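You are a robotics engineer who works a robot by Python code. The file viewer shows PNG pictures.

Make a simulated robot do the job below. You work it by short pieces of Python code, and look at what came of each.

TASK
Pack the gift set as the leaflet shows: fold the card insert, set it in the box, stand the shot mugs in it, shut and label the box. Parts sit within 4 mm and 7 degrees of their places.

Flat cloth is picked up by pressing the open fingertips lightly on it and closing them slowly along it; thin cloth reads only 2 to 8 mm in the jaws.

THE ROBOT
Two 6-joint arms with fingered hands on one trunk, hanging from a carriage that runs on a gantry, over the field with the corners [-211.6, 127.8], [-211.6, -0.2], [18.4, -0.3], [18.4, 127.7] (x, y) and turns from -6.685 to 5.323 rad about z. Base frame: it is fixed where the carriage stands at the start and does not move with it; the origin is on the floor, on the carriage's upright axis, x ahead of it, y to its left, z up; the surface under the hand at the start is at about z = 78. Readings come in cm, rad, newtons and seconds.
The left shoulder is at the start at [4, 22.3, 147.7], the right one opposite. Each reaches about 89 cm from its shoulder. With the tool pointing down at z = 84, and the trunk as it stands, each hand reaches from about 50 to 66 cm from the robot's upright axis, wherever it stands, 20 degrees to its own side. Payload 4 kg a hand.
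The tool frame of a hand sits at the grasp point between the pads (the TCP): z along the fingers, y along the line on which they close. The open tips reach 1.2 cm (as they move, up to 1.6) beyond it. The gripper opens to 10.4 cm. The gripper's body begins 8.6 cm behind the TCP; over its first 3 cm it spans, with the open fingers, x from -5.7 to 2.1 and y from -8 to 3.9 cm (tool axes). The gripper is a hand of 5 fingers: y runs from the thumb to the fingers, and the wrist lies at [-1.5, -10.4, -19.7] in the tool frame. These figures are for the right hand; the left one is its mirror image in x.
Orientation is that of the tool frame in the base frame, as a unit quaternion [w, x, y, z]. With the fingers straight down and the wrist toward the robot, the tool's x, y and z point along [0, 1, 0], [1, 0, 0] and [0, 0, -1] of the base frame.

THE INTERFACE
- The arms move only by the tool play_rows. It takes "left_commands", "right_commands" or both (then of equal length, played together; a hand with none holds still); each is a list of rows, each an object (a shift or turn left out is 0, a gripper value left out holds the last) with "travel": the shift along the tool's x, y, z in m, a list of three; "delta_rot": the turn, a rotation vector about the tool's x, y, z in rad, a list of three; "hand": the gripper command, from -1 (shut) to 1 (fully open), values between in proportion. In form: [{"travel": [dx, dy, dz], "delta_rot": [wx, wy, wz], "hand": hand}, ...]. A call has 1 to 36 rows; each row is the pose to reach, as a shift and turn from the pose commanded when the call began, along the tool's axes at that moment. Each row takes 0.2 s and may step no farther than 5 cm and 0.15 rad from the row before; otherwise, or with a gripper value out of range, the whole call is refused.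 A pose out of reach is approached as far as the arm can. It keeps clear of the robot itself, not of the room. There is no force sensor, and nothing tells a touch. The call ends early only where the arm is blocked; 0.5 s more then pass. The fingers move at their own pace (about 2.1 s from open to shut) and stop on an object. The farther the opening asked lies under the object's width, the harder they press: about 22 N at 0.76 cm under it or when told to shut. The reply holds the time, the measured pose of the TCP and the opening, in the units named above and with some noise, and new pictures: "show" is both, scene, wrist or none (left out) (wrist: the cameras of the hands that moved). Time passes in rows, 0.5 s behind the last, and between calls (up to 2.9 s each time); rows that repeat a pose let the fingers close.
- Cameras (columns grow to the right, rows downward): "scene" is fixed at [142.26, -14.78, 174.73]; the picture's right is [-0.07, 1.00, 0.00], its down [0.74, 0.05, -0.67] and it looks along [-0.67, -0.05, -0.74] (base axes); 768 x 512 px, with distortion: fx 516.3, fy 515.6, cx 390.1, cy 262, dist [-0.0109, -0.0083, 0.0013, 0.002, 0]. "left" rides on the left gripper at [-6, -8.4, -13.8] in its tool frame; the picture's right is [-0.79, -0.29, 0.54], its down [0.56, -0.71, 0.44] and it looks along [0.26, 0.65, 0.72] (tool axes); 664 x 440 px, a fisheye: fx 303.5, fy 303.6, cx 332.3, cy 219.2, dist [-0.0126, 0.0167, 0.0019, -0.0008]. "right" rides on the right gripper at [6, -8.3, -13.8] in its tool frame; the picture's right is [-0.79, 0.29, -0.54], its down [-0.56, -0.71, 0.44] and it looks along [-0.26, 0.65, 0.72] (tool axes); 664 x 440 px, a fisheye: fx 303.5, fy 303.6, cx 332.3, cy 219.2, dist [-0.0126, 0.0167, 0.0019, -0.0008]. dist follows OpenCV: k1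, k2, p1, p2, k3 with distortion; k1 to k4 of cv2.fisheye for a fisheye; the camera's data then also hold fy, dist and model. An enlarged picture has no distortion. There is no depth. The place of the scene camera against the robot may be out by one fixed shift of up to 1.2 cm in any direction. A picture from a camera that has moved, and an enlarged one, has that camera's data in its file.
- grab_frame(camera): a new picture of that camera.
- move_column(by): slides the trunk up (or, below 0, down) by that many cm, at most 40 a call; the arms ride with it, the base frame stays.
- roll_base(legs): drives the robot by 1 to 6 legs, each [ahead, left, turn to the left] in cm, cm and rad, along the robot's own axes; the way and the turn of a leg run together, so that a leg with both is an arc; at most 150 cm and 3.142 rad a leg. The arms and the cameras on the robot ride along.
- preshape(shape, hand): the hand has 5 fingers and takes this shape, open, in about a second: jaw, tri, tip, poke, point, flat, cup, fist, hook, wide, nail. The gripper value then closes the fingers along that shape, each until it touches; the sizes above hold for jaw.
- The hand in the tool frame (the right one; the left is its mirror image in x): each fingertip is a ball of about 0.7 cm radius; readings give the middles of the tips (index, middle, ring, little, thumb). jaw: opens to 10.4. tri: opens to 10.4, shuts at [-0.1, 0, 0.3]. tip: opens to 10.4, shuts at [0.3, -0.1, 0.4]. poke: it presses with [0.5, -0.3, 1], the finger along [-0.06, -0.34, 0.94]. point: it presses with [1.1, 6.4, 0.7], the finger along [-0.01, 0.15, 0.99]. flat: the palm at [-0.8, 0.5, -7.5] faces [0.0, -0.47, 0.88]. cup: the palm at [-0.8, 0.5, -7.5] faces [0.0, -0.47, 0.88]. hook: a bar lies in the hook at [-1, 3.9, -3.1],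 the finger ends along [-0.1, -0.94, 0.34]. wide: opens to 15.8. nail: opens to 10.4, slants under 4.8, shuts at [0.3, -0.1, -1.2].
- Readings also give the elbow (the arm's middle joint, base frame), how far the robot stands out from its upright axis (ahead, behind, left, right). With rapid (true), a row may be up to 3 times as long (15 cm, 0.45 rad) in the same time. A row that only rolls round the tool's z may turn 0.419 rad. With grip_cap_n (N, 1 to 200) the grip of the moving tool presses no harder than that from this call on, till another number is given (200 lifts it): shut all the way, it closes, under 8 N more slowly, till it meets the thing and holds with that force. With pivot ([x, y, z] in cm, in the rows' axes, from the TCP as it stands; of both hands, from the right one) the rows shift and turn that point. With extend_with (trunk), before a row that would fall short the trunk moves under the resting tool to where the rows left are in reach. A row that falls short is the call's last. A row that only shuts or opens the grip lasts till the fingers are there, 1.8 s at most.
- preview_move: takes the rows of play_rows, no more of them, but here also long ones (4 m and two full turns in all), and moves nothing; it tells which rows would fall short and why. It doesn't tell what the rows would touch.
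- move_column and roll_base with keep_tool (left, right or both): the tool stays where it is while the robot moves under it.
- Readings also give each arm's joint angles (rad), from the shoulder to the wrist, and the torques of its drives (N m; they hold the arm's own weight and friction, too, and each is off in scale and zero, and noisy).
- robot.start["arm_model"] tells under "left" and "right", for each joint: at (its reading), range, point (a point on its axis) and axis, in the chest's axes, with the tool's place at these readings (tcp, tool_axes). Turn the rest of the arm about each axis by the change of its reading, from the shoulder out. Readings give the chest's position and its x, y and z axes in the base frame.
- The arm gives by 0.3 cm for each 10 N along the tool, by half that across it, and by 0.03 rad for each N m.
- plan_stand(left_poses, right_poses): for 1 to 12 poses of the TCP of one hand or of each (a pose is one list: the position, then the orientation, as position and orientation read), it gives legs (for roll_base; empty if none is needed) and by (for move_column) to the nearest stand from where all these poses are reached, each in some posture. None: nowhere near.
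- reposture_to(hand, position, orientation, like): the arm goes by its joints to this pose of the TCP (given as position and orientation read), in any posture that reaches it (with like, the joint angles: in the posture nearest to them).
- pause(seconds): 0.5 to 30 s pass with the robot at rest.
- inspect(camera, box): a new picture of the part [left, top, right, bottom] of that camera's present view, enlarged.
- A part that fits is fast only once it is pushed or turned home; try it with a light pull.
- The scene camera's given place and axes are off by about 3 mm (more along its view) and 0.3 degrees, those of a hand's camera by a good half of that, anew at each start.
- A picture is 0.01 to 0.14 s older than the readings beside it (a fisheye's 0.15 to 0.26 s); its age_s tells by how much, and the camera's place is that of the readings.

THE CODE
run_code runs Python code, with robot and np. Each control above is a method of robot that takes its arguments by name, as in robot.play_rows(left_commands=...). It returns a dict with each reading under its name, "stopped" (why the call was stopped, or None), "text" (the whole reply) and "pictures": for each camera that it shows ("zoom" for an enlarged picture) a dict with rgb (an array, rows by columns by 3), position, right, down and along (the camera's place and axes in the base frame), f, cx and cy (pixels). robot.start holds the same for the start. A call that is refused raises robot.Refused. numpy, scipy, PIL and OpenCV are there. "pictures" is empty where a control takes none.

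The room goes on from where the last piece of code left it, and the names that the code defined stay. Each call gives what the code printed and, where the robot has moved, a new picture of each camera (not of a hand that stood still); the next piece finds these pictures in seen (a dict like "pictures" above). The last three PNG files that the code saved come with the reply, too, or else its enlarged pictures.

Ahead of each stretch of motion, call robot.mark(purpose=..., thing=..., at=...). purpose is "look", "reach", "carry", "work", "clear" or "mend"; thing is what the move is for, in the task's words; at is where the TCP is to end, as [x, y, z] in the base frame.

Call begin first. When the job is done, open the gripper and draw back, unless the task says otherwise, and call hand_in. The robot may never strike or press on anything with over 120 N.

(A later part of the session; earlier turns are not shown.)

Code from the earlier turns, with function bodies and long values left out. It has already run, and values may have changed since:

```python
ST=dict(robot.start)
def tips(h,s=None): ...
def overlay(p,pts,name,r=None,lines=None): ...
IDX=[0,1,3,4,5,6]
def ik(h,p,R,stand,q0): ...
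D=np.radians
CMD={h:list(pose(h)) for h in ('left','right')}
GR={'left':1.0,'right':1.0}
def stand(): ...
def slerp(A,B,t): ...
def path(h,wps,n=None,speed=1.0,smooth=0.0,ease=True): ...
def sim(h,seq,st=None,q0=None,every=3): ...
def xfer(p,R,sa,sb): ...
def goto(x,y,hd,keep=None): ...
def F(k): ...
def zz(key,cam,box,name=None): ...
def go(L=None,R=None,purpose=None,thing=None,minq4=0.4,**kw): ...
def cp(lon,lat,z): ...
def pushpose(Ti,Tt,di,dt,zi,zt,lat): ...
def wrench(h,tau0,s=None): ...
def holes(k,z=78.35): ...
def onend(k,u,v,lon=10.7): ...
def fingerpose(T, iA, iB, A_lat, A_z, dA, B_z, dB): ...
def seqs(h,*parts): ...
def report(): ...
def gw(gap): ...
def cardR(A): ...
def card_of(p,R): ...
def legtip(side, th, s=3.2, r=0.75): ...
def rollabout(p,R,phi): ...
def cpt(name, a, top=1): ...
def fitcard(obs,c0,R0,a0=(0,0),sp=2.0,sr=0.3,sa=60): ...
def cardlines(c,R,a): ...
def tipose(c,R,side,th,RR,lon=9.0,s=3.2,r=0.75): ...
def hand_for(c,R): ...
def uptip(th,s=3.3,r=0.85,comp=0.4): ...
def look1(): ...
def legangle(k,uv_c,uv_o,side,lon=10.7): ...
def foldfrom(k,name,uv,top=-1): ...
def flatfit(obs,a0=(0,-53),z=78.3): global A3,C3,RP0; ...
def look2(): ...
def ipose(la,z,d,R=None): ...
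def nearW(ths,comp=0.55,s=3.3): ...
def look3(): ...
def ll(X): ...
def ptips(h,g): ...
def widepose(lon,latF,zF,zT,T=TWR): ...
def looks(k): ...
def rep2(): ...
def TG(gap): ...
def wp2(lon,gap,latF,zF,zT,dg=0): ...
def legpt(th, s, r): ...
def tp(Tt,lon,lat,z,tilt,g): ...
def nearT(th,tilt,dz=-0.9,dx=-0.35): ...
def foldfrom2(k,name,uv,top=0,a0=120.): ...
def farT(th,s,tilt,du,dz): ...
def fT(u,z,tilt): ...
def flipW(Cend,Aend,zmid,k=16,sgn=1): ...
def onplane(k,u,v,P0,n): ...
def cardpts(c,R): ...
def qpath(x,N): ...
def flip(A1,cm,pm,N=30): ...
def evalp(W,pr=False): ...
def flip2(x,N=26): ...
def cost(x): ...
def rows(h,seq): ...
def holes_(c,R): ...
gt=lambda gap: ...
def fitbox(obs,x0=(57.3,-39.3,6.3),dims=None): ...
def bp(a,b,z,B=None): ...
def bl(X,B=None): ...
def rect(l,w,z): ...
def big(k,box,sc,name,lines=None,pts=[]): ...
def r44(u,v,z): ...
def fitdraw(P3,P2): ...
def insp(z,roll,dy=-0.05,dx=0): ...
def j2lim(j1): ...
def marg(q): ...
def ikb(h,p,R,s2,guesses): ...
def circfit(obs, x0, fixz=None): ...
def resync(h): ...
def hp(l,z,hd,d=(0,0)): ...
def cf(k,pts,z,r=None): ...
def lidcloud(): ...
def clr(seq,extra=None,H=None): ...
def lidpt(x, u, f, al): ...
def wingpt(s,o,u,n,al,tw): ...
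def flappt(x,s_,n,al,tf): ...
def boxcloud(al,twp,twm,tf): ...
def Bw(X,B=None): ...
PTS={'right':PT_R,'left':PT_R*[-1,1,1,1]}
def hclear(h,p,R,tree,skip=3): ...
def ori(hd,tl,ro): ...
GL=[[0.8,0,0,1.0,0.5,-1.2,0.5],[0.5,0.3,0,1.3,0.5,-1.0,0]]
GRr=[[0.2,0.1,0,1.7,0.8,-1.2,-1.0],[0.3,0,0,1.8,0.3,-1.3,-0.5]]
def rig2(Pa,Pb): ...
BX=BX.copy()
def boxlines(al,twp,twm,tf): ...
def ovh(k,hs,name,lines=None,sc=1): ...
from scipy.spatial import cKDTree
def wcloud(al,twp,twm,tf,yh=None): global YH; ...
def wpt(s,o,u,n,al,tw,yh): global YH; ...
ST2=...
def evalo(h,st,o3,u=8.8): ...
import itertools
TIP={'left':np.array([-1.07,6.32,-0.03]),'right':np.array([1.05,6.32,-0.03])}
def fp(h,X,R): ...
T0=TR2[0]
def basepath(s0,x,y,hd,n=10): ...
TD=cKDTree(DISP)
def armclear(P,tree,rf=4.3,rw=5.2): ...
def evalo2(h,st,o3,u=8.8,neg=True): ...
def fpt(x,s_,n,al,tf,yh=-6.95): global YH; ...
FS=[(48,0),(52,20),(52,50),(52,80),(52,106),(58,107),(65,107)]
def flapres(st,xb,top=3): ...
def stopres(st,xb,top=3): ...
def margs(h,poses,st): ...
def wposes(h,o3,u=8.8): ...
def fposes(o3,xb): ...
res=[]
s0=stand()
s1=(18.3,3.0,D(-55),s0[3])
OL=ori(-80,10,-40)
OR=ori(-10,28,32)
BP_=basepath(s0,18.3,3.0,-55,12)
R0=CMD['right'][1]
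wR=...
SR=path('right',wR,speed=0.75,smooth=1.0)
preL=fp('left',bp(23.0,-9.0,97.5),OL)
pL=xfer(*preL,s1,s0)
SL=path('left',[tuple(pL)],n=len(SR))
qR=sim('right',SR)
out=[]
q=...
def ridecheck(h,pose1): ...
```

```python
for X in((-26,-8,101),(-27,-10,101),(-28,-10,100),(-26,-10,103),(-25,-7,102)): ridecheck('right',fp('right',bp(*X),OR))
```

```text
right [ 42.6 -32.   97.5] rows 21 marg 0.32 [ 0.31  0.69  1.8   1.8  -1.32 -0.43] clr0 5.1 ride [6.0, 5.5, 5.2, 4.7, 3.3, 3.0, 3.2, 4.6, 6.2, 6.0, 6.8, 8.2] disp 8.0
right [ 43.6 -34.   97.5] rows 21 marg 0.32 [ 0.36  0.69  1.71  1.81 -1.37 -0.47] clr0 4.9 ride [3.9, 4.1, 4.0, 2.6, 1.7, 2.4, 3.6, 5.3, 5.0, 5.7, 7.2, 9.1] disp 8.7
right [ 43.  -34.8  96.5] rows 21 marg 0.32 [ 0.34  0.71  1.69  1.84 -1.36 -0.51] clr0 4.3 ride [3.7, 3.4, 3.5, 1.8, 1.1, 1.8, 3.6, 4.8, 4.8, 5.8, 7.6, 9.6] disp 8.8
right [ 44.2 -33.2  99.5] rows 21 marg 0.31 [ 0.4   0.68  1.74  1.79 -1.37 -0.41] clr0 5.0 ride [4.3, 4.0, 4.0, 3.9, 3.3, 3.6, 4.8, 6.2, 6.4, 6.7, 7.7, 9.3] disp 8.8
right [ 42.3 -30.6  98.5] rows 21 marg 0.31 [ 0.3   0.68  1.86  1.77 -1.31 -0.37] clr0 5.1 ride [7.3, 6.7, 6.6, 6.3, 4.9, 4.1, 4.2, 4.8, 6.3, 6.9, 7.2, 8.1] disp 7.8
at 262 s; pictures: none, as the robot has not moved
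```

```python
pL=xfer(*fp('left',bp(18.5,-10.3,101),OL),s1,s0);pR=xfer(*fp('right',bp(-25,-7,102),OR),s1,s0)
SR=path('right',[tuple(pR)],speed=0.9);SL=path('left',[tuple(pL)],n=len(SR))
print(len(SR),min(hclear('right',p,R,T0,0)[0] for p,R,g in SR))
r=go(SL,SR,purpose='reach',thing='wings of the box lid')
if r is not None:
    robot.mark(purpose='reach',thing='wings of the box lid',at=np.round(fp('left',bp(18.5,-10.3,101),OL)[0],1).tolist())
    r=goto(18.3,3.0,-55)
    resync('left');resync('right')
    zz('w0','scene',[215,100,395,320])
    ovh('w0',['left','right'],'o1.png',lines=boxlines(-8,0,0,0))
```

```text
18 5.143199464329392
left pos [69.93 10.52 99.2 ] err [ 0.17 -0.04 -0.  ] rot err [-0.001 -0.002  0.003] gap 0.0 
   q [0.993, 0.253, 0.0, 0.935, 1.11, -1.478, -0.264] tau [22.25, 2.43, -0.36, 6.69, 0.4, 0.33, -0.03] elb [35.56, 25.04, 107.62]
right pos [ 42.29 -30.71  98.6 ] err [-0.04 -0.1   0.08] rot err [-0.004 -0.002 -0.002] gap 0.0 
   q [0.304, 0.686, 0.0, 1.857, 1.778, -1.306, -0.375] tau [11.99, 8.88, 0.19, 5.84, 0.55, 0.72, 0.05] elb [4.68, -45.77, 98.87]
stand [ 18.2     3.16   -0.966 123.49 ] None
left pos [ 76.39 -41.71  99.15] err [ 0.23 -0.02 -0.05] rot err [-0.     0.001  0.004] gap 0.0 
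   q [0.993, 0.251, 0.0, 0.935, 1.108, -1.478, -0.264] tau [22.15, 3.46, -0.33, 7.07, 0.55, 0.5, -0.05] elb [62.66, -6.7, 107.64]
right pos [ 27.49 -50.55  98.54] err [ 0.01 -0.05  0.02] rot err [-0.005  0.002  0.002] gap 0.0 
   q [0.302, 0.688, 0.0, 1.859, 1.778, -1.304, -0.375] tau [13.09, 8.06, 0.07, 5.62, 0.47, 0.62, 0.1] elb [-9.4, -33.99, 99.17]
left shift [ 0.1  -0.07  0.06] vs meas [ 0.13  0.05 -0.11]
right shift [ 0.11 -0.13  0.02] vs meas [-0.11  0.07  0.  ]
at 269 s; pictures: scene, right, left, o1.png
```

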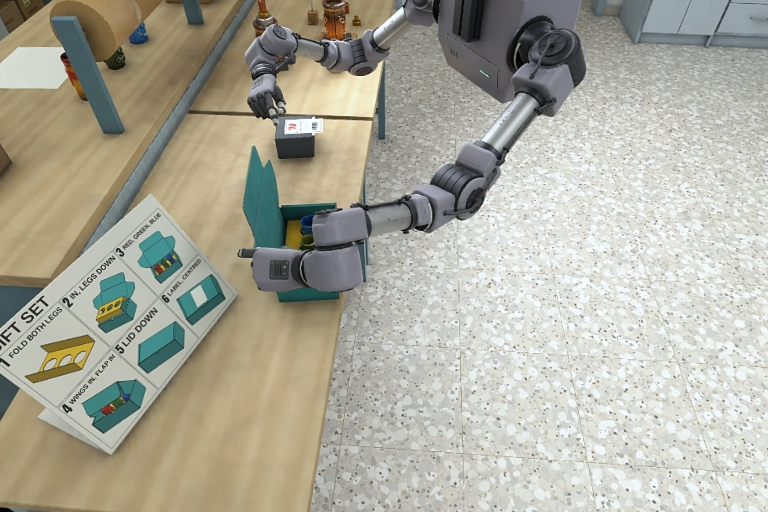

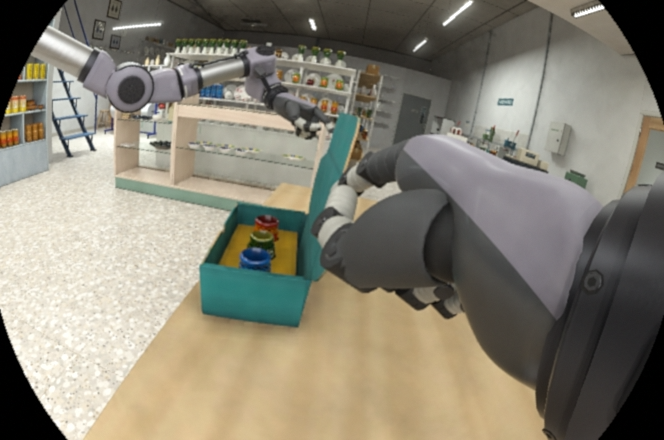

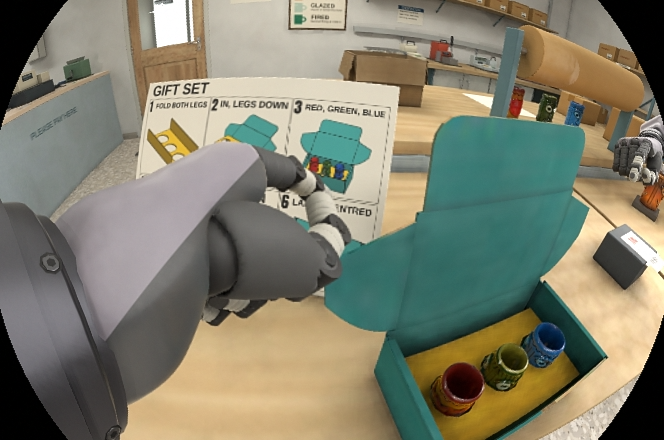

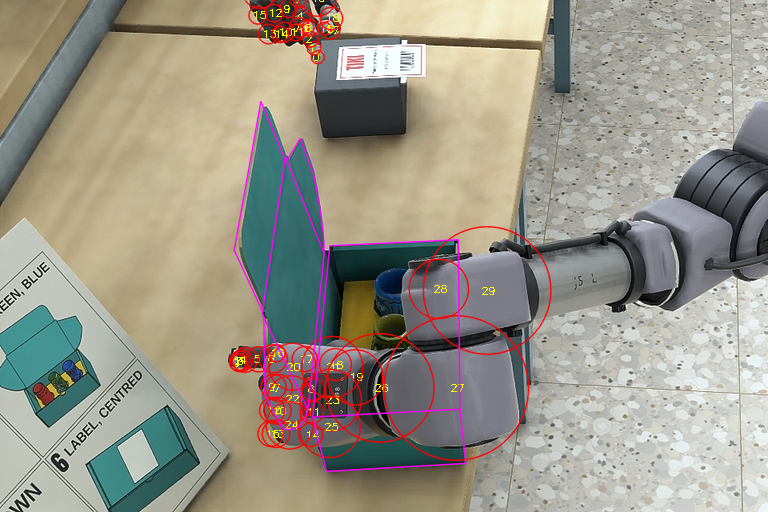

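```python
zz('wl','left',[300,100,640,440]);zz('wr','right',[170,90,420,340])
overlay(F('wl'),[],'o1.png',lines=boxlines(-8,0,0,0));overlay(F('wr'),[],'o2.png',lines=boxlines(-8,0,0,0))
print(ST['left_fingertips'],ST['right_fingertips'])
```

```text
[[-1.2, 6.27, 0.01], [1.03, -0.72, -5.7], [2.67, -1.02, -6.27], [4.24, -1.23, -6.7], [-1.76, 3.15, -2.72]] [[1.05, 6.32, -0.03], [-1.0, -0.66, -5.73], [-2.65, -1.0, -6.26], [-4.27, -1.09, -6.76], [1.87, 3.09, -2.71]]
at 269 s; pictures: o1.png, o2.png
```

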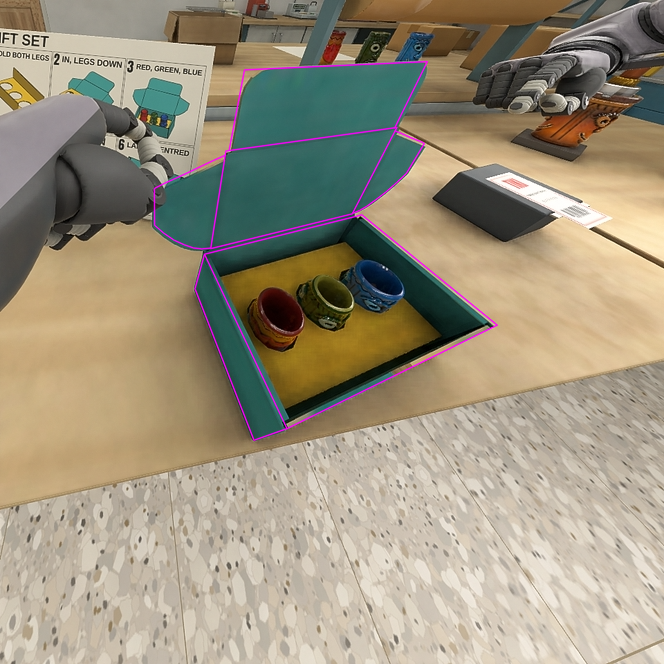

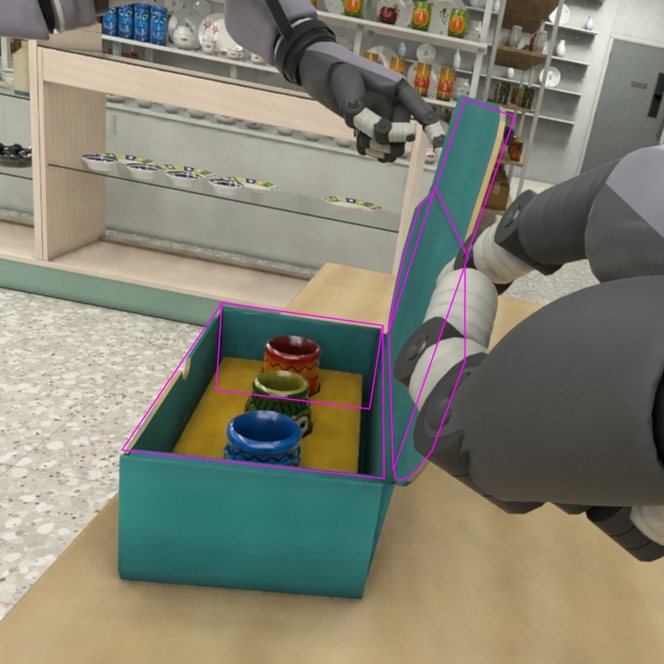

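```python
TIP['left']=np.array([-1.15,6.29,0.0]);PTS['left'][0,:3]=TIP['left']
def wp2(h,al,tw,o,n,yh=-6.95,u=8.8): return fp(h,wpt(1 if h=='left' else -1,o,u,n,al,tw,yh),OL if h=='left' else OR)
def wseq(h,states,ns,start=None):
    out=[]
    for a,b,n in zip(states[:-1],states[1:],ns):
        for t in np.linspace(0,1,n+1)[1:]:
            out.append(wp2(h,*(np.array(a)*(1-t)+np.array(b)*t))+(GR[h],))
    return out
stt=[(-8,0,6.2,2.2,-7.6),(-8,0,6.2,.85,-7.6),(0,5,6.2,.85,-7.3),(11,17,6.1,.85,-7.0),(15,45,5.6,.85,-6.95)]
SR=path('right',[fp('right',bp(-22,-11.5,98),OR),wp2('right',*stt[0])],speed=0.7,smooth=1.0)
SL=path('left',[fp('left',bp(18.0,-11.0,98),OL),wp2('left',*stt[0])],n=len(SR),smooth=1.0)
print(len(SR),[round(float(hclear('right',p,R,T0,0)[0]),1) for p,R,g in SR],[round(float(hclear('left',p,R,T0,0)[0]),1) for p,R,g in SL])
SR+=wseq('right',stt,(2,3,4,5));SL+=wseq('left',stt,(2,3,4,5))
sim('right',SR,every=6);sim('left',SL,every=6)
r=go(SL,SR,purpose='work',thing='wings of the box lid')
def looks(al,twp,twm,tf,tag,lb=[280,60,664,440],rb=[120,60,500,440],sb=[235,130,385,310]):
    zz(tag+'l','left',lb);zz(tag+'r','right',rb);zz(tag+'s','scene',sb)
    for i,k in enumerate('lrs'): overlay(F(tag+k),[],'o%d.png'%(i+1),lines=boxlines(al,twp,twm,tf))
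YH=-6.95
if r is not None: looks(15,45,45,0,'w1')
```

```text
7 [7.7, 6.3, 4.6, 3.0, 1.9, 1.5, 1.5] [3.2, 2.5, 1.7, 1.2, 1.0, 0.7, 0.7]
   5 [ 35.3 -53.7  91.9] e0.0 [ 0.47  0.35  1.52  1.5  -1.45 -0.56] elb [  2. -34.  96.] wr [ 17. -62. 101.]
   11 [ 35.4 -50.1  91.8] e0.0 [ 0.38  0.34  1.67  1.47 -1.42 -0.49] elb [  1. -31.  94.] wr [ 17. -59. 101.]
   17 [ 35.4 -45.5  91.2] e0.0 [ 0.25  0.3   1.84  1.42 -1.4  -0.43] elb [  0. -28.  92.] wr [ 17. -54. 100.]
   20 [ 36.2 -43.8  90.7] e0.0 [ 0.22  0.26  1.88  1.37 -1.4  -0.42] elb [  1. -26.  92.] wr [ 18. -52. 100.]
right rows 21 worst 0.01 jump 0.09
   5 [ 75.8 -42.4  93.5] e0.0 [ 0.98  0.23  0.78  1.11 -1.39 -0.4 ] elb [ 62.  -7. 107.] wr [ 87. -27. 106.]
   11 [ 75.3 -39.   93.5] e0.0 [ 0.83  0.29  1.05  1.16 -1.44 -0.29] elb [ 62.  -4. 103.] wr [ 87. -24. 106.]
   17 [ 74.  -34.6  92.8] e0.0 [ 0.66  0.36  1.31  1.24 -1.45 -0.2 ] elb [ 61.   1. 100.] wr [ 85. -20. 105.]
   20 [ 72.7 -33.1  92.3] e0.0 [ 0.58  0.38  1.41  1.26 -1.44 -0.16] elb [61.  3. 99.] wr [ 84. -18. 104.]
left rows 21 worst 0.02 jump 0.07
left pos [ 72.85 -33.39  92.32] err [ 0.15 -0.26  0.01] rot err [-0.002 -0.001 -0.001] gap 9.62 
   q [0.586, 0.377, 0.0, 1.408, 1.258, -1.445, -0.159] tau [17.34, 5.21, -0.48, 5.91, 0.56, 0.11, -0.15] elb [60.94, 3.27, 98.36]
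right pos [ 36.15 -43.75  90.72] err [-0.07  0.01  0.07] rot err [ 0.001 -0.002 -0.003] gap 9.59 
   q [0.211, 0.269, 0.0, 1.895, 1.381, -1.391, -0.417] tau [12.54, 2.72, 0.12, 7.15, 0.73, 0.5, 0.05] elb [0.9, -26.45, 91.5]
at 274 s; pictures: scene, right, left, o1.png, o2.png, o3.png
```

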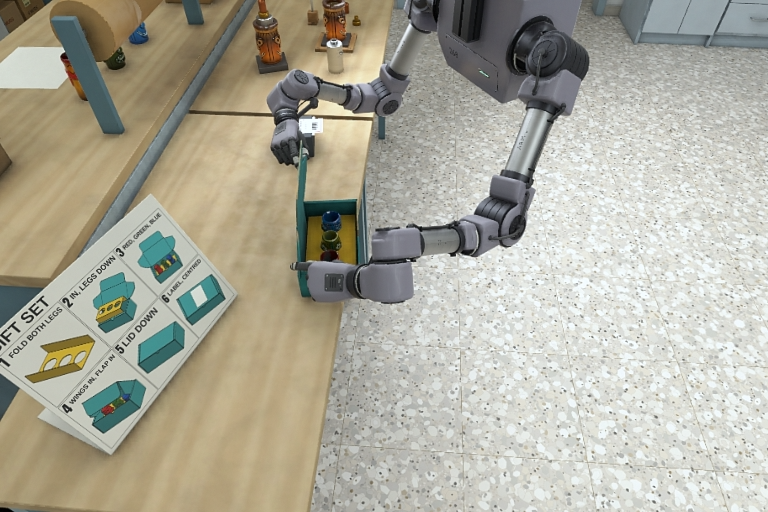

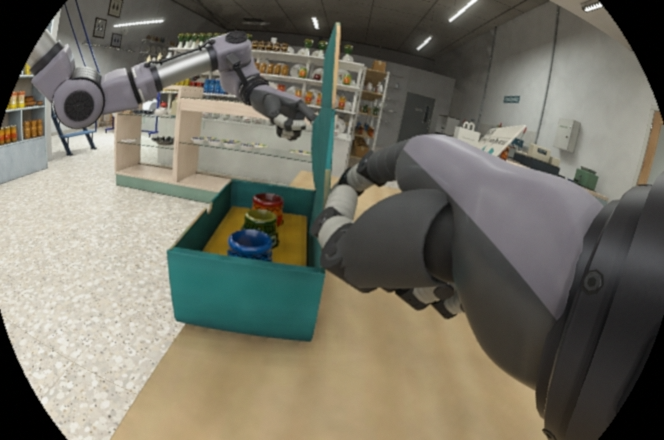

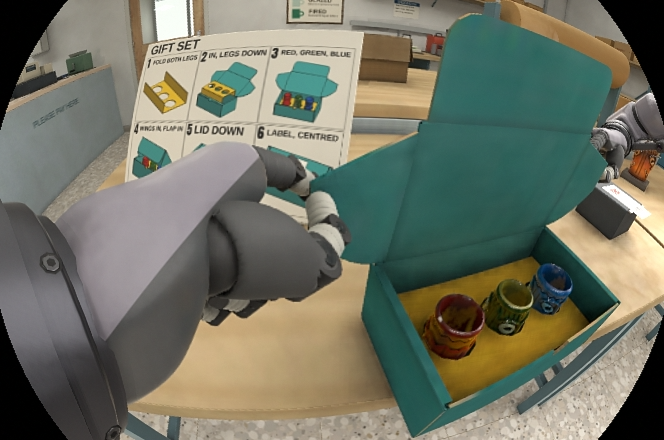

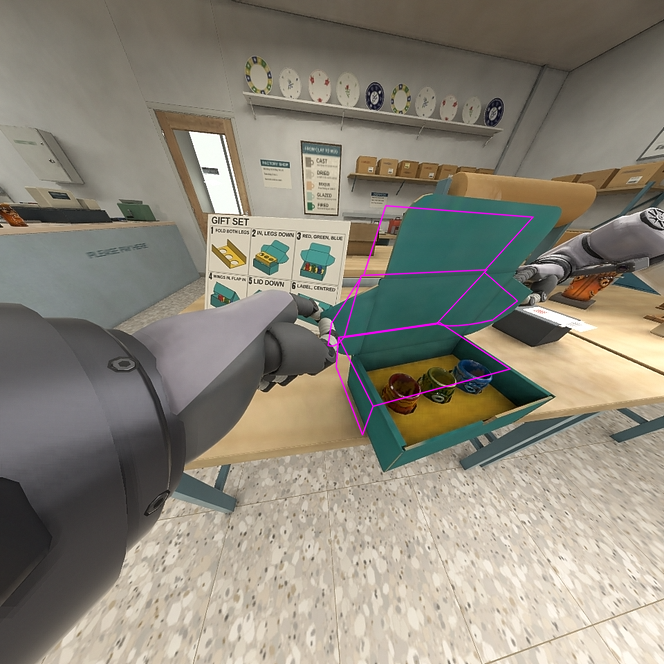

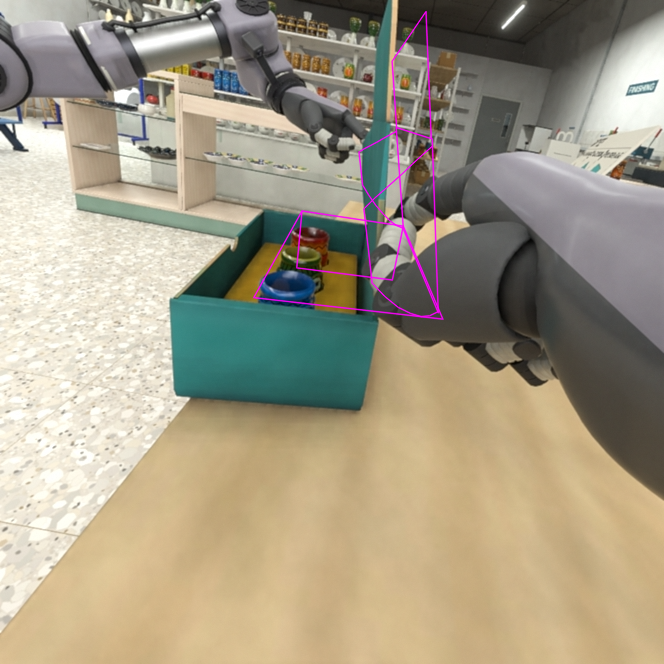

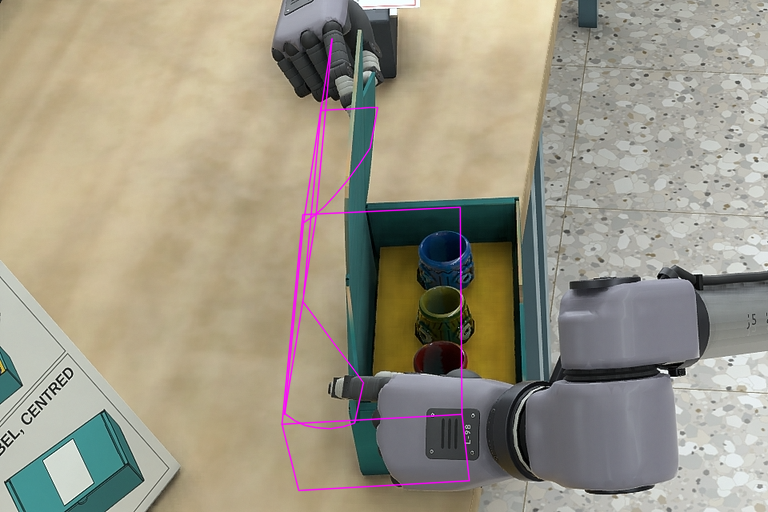

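```python
zz('x1s','scene',[280,130,390,310],'x1.png')
zz('x1l','left',[340,200,640,440],'x2.png')
zz('x1r','right',[150,140,370,360],'x3.png')
```

```text
at 274 s; pictures: x1.png, x2.png, x3.png
```

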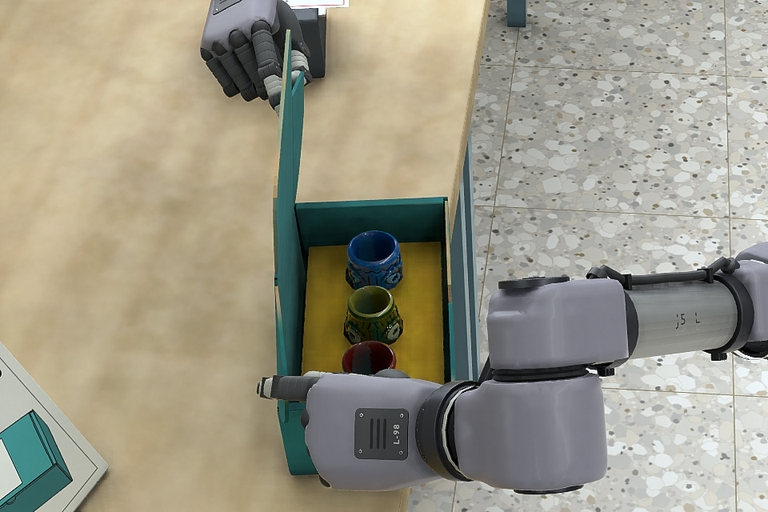

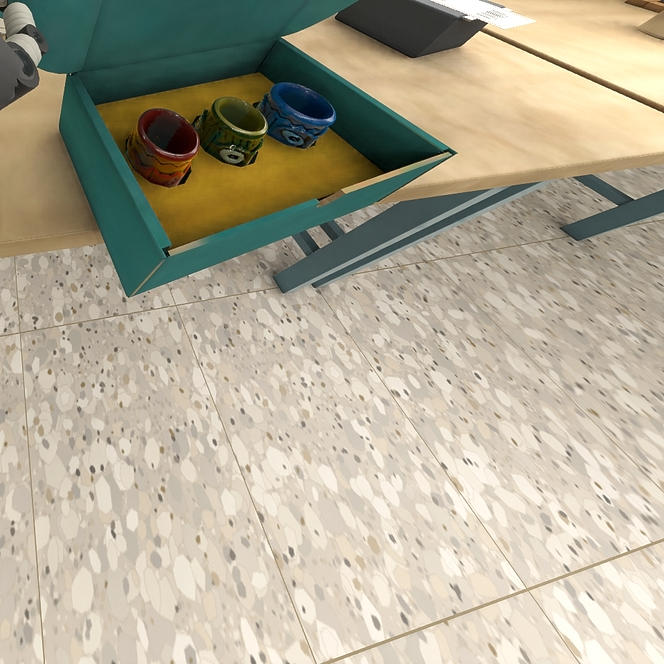

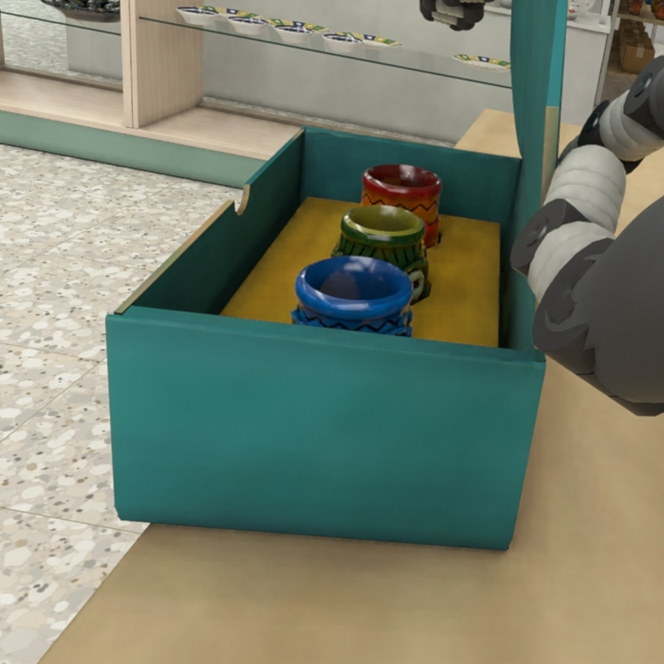

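```python
DIM=[24.7,14.1,8.45]
obs=[('x1r',(-1,1,0),115,519),('x1r',(-1,-1,0),511,550),('x1r',(-1,1,1),105,316),('x1r',(-1,-1,1),545,363),('x1l',(1,1,0),128,297),('x1l',(1,1,1),166,260),('x1l',(-1,1,1),457,152),('x1l',(1,-1,1),66,76),('x1s',(1,-1,0),290,475),('x1s',(-1,1,1),448,197),('x1s',(-1,-1,1),295,204)]
x=fitbox(obs,(56.3,-35,8),DIM)
BXa=BX.copy();BX[:3]=x
for al,tw in((6,3),):
    overlay(F('w1l'),[],'o1.png',lines=boxlines(al,tw,tw,0));overlay(F('w1r'),[],'o2.png',lines=boxlines(al,tw,tw,0));overlay(F('x1s'),[],'o3.png',lines=boxlines(al,tw,tw,0))
print([bl(tips(h)[0]).round(2) for h in('left','right')],[bl(tips(h)[4]).round(2) for h in('left','right')])
```

```text
[ 55.36 -35.25   7.95] [ 2.  -3.2 -2.9 -3.1  1.8 -5.2 -1.  -3.3  1.8  4.3  1.9 -3.8  6.  -0.8
  4.2 -6.6 -2.7  3.  -4.1  0.9 -8.9  0.4]
[array([16.92, -6.73, 94.18]), array([-14.9 ,  -6.59,  94.21])] [array([18.06, -3.1 , 96.04]), array([-19.04,  -5.99,  95.08])]
at 274 s; pictures: o1.png, o2.png, o3.png
```

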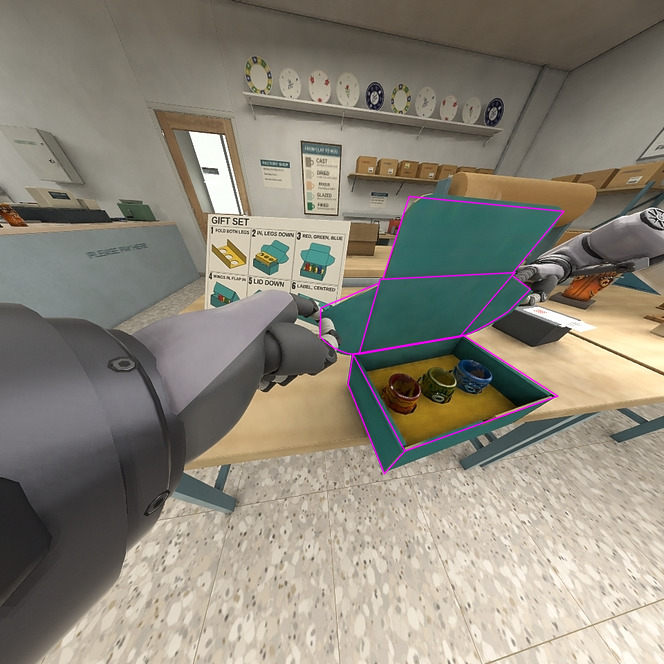

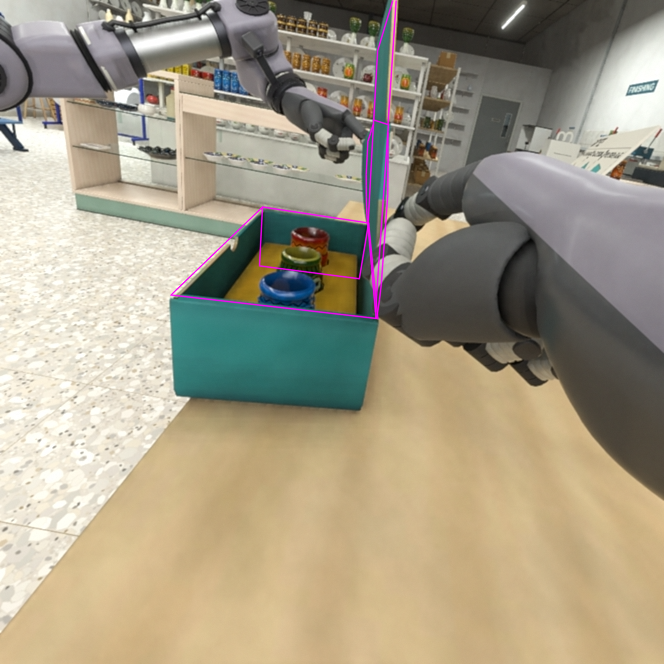

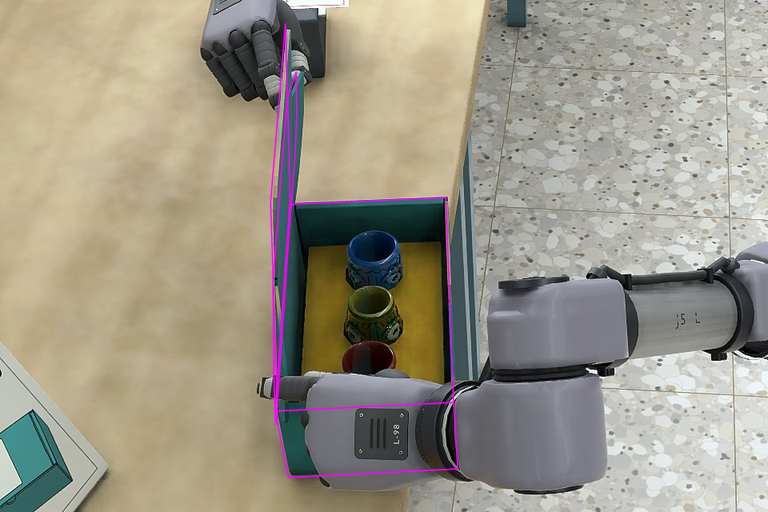

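```python
Tc=cKDTree(np.vstack([wcloud(4,3,3,0,-6.95),[bp(x,7.05,z) for x in np.linspace(-12,12,25) for z in(79,80,82,84)]]))
for o3 in((-80,10,-40),(-80,0,-40),(-70,0,-40),(-80,10,-30),(-80,10,-50),(-90,0,-30),(-90,10,-30)):
    R=ori(*o3);out=[];q=np.array(ST['left_joint angles'])
    for X in((12,10,90),(-1,9.5,83.5),(-1,7.75,83.5),(0.3,2,83.5)):
        p,_=fp('left',bp(*X),R);q,e,P=ik('left',p,R,stand(),q);out.append((round(e,2),round(float(marg(q)),2),round(float(q[3]),2)))
    p,_=fp('left',bp(-1,7.75,83.5),R)
    print(o3,out,np.round(hclear('left',p,R,Tc),1),'zmin',((p+PTS['left'][:,:3]@R.T)[:,2]-PTS['left'][:,3]).min().round(1))
```

```text
(-80, 10, -40) [(0.0, 0.49, 1.96), (0.01, 0.33, 2.12), (0.0, 0.37, 2.08), (0.02, 0.53, 1.92)] [1.1 3. ] zmin 81.4
(-80, 0, -40) [(0.0, 0.47, 1.98), (0.02, 0.3, 2.15), (0.0, 0.34, 2.11), (0.02, 0.44, 1.93)] [0.7 3. ] zmin 82.5
(-70, 0, -40) [(0.0, 0.34, 2.11), (0.02, 0.21, 2.24), (0.0, 0.25, 2.2), (0.01, 0.42, 2.03)] [1. 3.] zmin 82.5
(-80, 10, -30) [(0.0, 0.36, 2.09), (0.02, 0.24, 2.21), (0.0, 0.28, 2.17), (0.02, 0.44, 2.01)] [1.1 3. ] zmin 82.7
(-80, 10, -50) [(0.0, 0.64, 1.81), (0.01, 0.45, 2.0), (0.0, 0.48, 1.97), (0.02, 0.65, 1.8)] [1.1 3. ] zmin 80.1
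(-90, 0, -30) [(0.0, 0.49, 1.96), (0.02, 0.31, 2.14), (0.0, 0.32, 2.09), (0.02, 0.29, 1.89)] [0.4 3. ] zmin 82.8
(-90, 10, -30) [(0.0, 0.51, 1.94), (0.02, 0.33, 2.12), (0.0, 0.37, 2.08), (0.02, 0.5, 1.9)] [0.8 3. ] zmin 82.7
at 274 s; pictures: none, as the robot has not moved
```

```python
fL=lambda *X: fp('left',bp(*X),OL); fR=lambda *X: fp('right',bp(*X),OR)
SL=seqs('left',([fL(17.6,-7.9,94.4)],dict(n=2)),([fL(21.5,-8.0,96),fL(23,-4,96.5),fL(21,4,94),fL(12,11,89),fL(1.5,10.6,84.2),fL(-1.15,8.5,83.5)],dict(speed=0.8,smooth=1.0)),([fL(0.23,1.98,83.5)],dict(n=9)))
SR=seqs('right',([fR(-15.4,-7.9,94.3)],dict(n=2)),([fR(-18,-10.5,95),fR(-20.8,-11.8,95.6)],dict(n=6,smooth=1.0)))
print(len(SL),[round(float(hclear('left',p,R,Tc,0)[0]),1) for p,R,g in SL]);print([round(float(hclear('right',p,R,Tc,0)[0]),1) for p,R,g in SR])
print([bl(p+R@TIP['left']).round(1).tolist() for p,R,g in SL])
q=sim('left',SL,every=5);q=sim('right',SR,every=4)
```

```text
28 [-0.2, 0.7, 1.2, 1.9, 2.9, 4.1, 5.8, 7.7, 9.7, 7.8, 5.6, 4.0, 3.4, 3.4, 3.2, 3.0, 2.3, 1.4, 0.8, 0.5, -0.0, -0.6, -0.4, -0.2, -0.3, -0.8, -0.6, -0.9]
[0.4, 1.0, 1.4, 2.3, 3.3, 4.4, 5.2, 5.6]
[[17.2, -7.1, 94.3], [17.6, -7.9, 94.4], [18.5, -7.9, 94.8], [20.3, -7.6, 95.5], [21.9, -6.0, 96.1], [22.4, -3.5, 96.0], [22.2, -0.8, 95.5], [21.4, 1.8, 94.6], [20.2, 4.1, 93.6], [18.4, 6.0, 92.6], [16.3, 7.7, 91.4], [14.2, 9.3, 90.2], [11.9, 10.4, 89.0], [9.4, 10.8, 87.8], [6.7, 10.8, 86.6], [4.0, 10.6, 85.3], [1.4, 10.0, 84.3], [-0.4, 9.1, 83.7], [-1.1, 8.5, 83.5], [-1.1, 8.2, 83.5], [-0.9, 7.5, 83.5], [-0.7, 6.6, 83.5], [-0.6, 5.7, 83.5], [-0.4, 4.8, 83.5], [-0.2, 3.9, 83.5], [0.0, 3.0, 83.5], [0.2, 2.3, 83.5], [0.2, 2.0, 83.5]]
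   4 [ 77.7 -32.   94.2] e0.0 [ 0.7   0.45  1.24  1.33 -1.49 -0.23] elb [ 64.   3. 102.] wr [ 89. -17. 106.]
   9 [ 72.6 -20.6  90.7] e0.0 [ 0.22  0.75  1.7   1.63 -1.26 -0.15] elb [ 63.  19. 100.] wr [ 84.  -6. 103.]
   14 [ 60.3 -17.5  84.7] e0.0 [-0.16  0.69  2.05  1.46 -1.04 -0.08] elb [56. 26. 97.] wr [72. -3. 97.]
   19 [ 53.  -21.2  81.7] e0.0 [-0.16  0.3   2.09  1.12 -1.23 -0.09] elb [46. 20. 91.] wr [64. -6. 94.]
   24 [ 54.5 -25.3  81.7] e0.0 [-0.03  0.21  1.98  1.07 -1.29 -0.11] elb [46. 15. 90.] wr [ 66. -10.  94.]
   27 [ 55.1 -27.1  81.7] e0.0 [ 0.03  0.18  1.92  1.05 -1.31 -0.13] elb [46. 12. 90.] wr [ 67. -12.  94.]
left rows 28 worst 0.02 jump 0.12
   3 [ 34.8 -46.5  91.1] e0.0 [ 0.26  0.34  1.82  1.46 -1.39 -0.44] elb [ -1. -29.  93.] wr [ 16. -55. 100.]
   7 [ 31.  -49.8  92.1] e0.0 [ 0.29  0.48  1.76  1.61 -1.36 -0.48] elb [ -4. -32.  95.] wr [ 13. -58. 101.]
right rows 8 worst 0.01 jump 0.05
at 274 s; pictures: none, as the robot has not moved
```

```python
r=go(SL,SR,purpose='mend',thing='box, pushed back from the table edge')
zz('x2s','scene',[245,130,385,310],'x1.png')
zz('x2r','right',[150,120,370,340],'x3.png')
```

```text
left pos [ 55.21 -27.16  81.71] err [ 0.08 -0.03  0.03] rot err [-0.003  0.001 -0.003] gap 0.0 
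   q [0.042, 0.173, 0.0, 1.908, 1.047, -1.318, -0.134] tau [9.94, 1.88, -0.42, 6.98, 0.18, 0.66, -0.03] elb [46.09, 12.16, 89.72]
right pos [ 31.07 -49.65  92.14] err [0.05 0.1  0.02] rot err [ 0.002 -0.    -0.001] gap 9.59 
   q [0.286, 0.492, 0.0, 1.756, 1.618, -1.356, -0.487] tau [13.04, 6.62, 0.05, 6.72, 0.64, 0.55, 0.09] elb [-4.44, -31.28, 95.28]
at 280 s; pictures: scene, right, left, x1.png, x3.png
```

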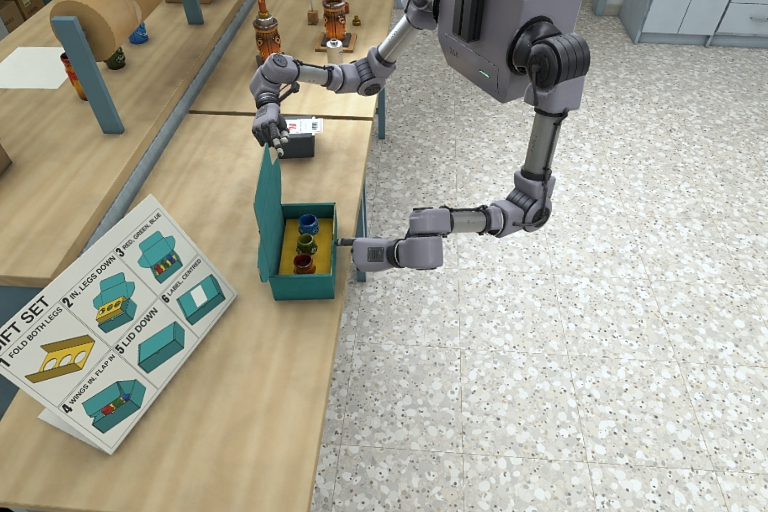

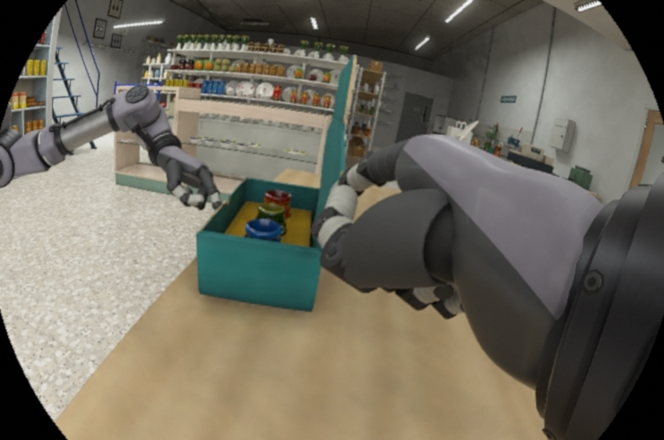

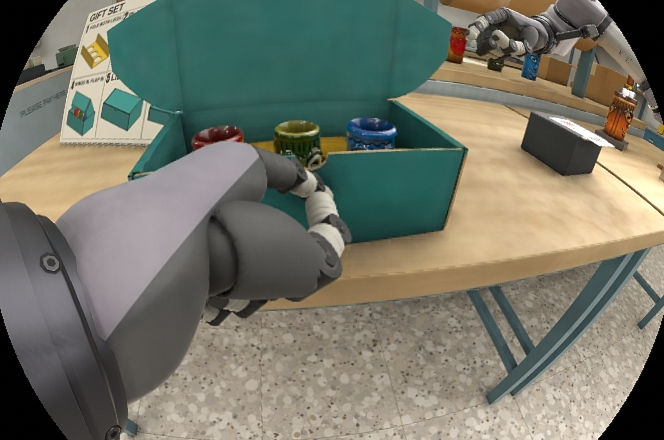

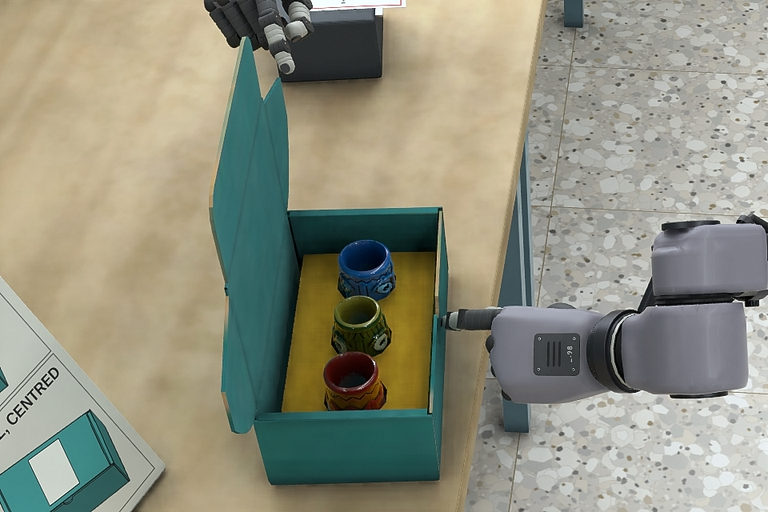

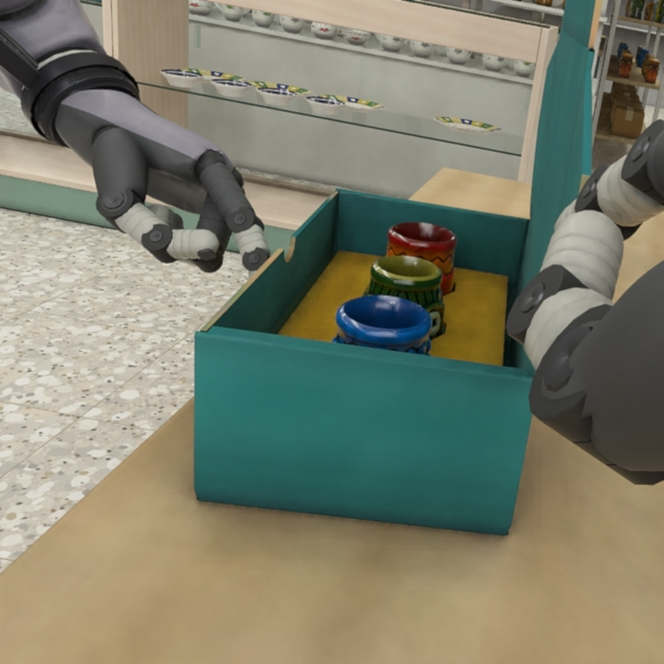

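```python
zz('x2l','left',[100,0,500,260],'x2.png')
obs=[('x2r',(-1,1,0),195,499),('x2r',(-1,-1,0),510,535),('x2r',(-1,1,1),195,333),('x2s',(1,-1,0),270,485),('x2s',(1,1,0),439,481),('x2s',(-1,1,1),443,207),('x2s',(-1,-1,1),288,211),('x2s',(1,-1,1),253,420)]
x=fitbox(obs,(57.3,-41,5),DIM)
BX[:3]=x
overlay(F('x2s'),[],'o3.png',lines=boxlines(0,0,0,0));overlay(F('x2l'),[],'o1.png',lines=boxlines(0,0,0,0))
print([bl(tips(h)[0]).round(2) for h in('left','right')])
```

```text
[ 56.81 -40.94   6.25] [-1.1 -0.9 -3.2 -0.9 -0.4 -4.1 -0.3  0.1  1.4 -1.1 -1.6 -0.7 -4.6 -1.3
 -0.9 -1.2]
[array([-0.64,  7.69, 83.58]), array([-21.2 ,  -6.51,  95.62])]
at 280 s; pictures: x2.png, o3.png, o1.png
```

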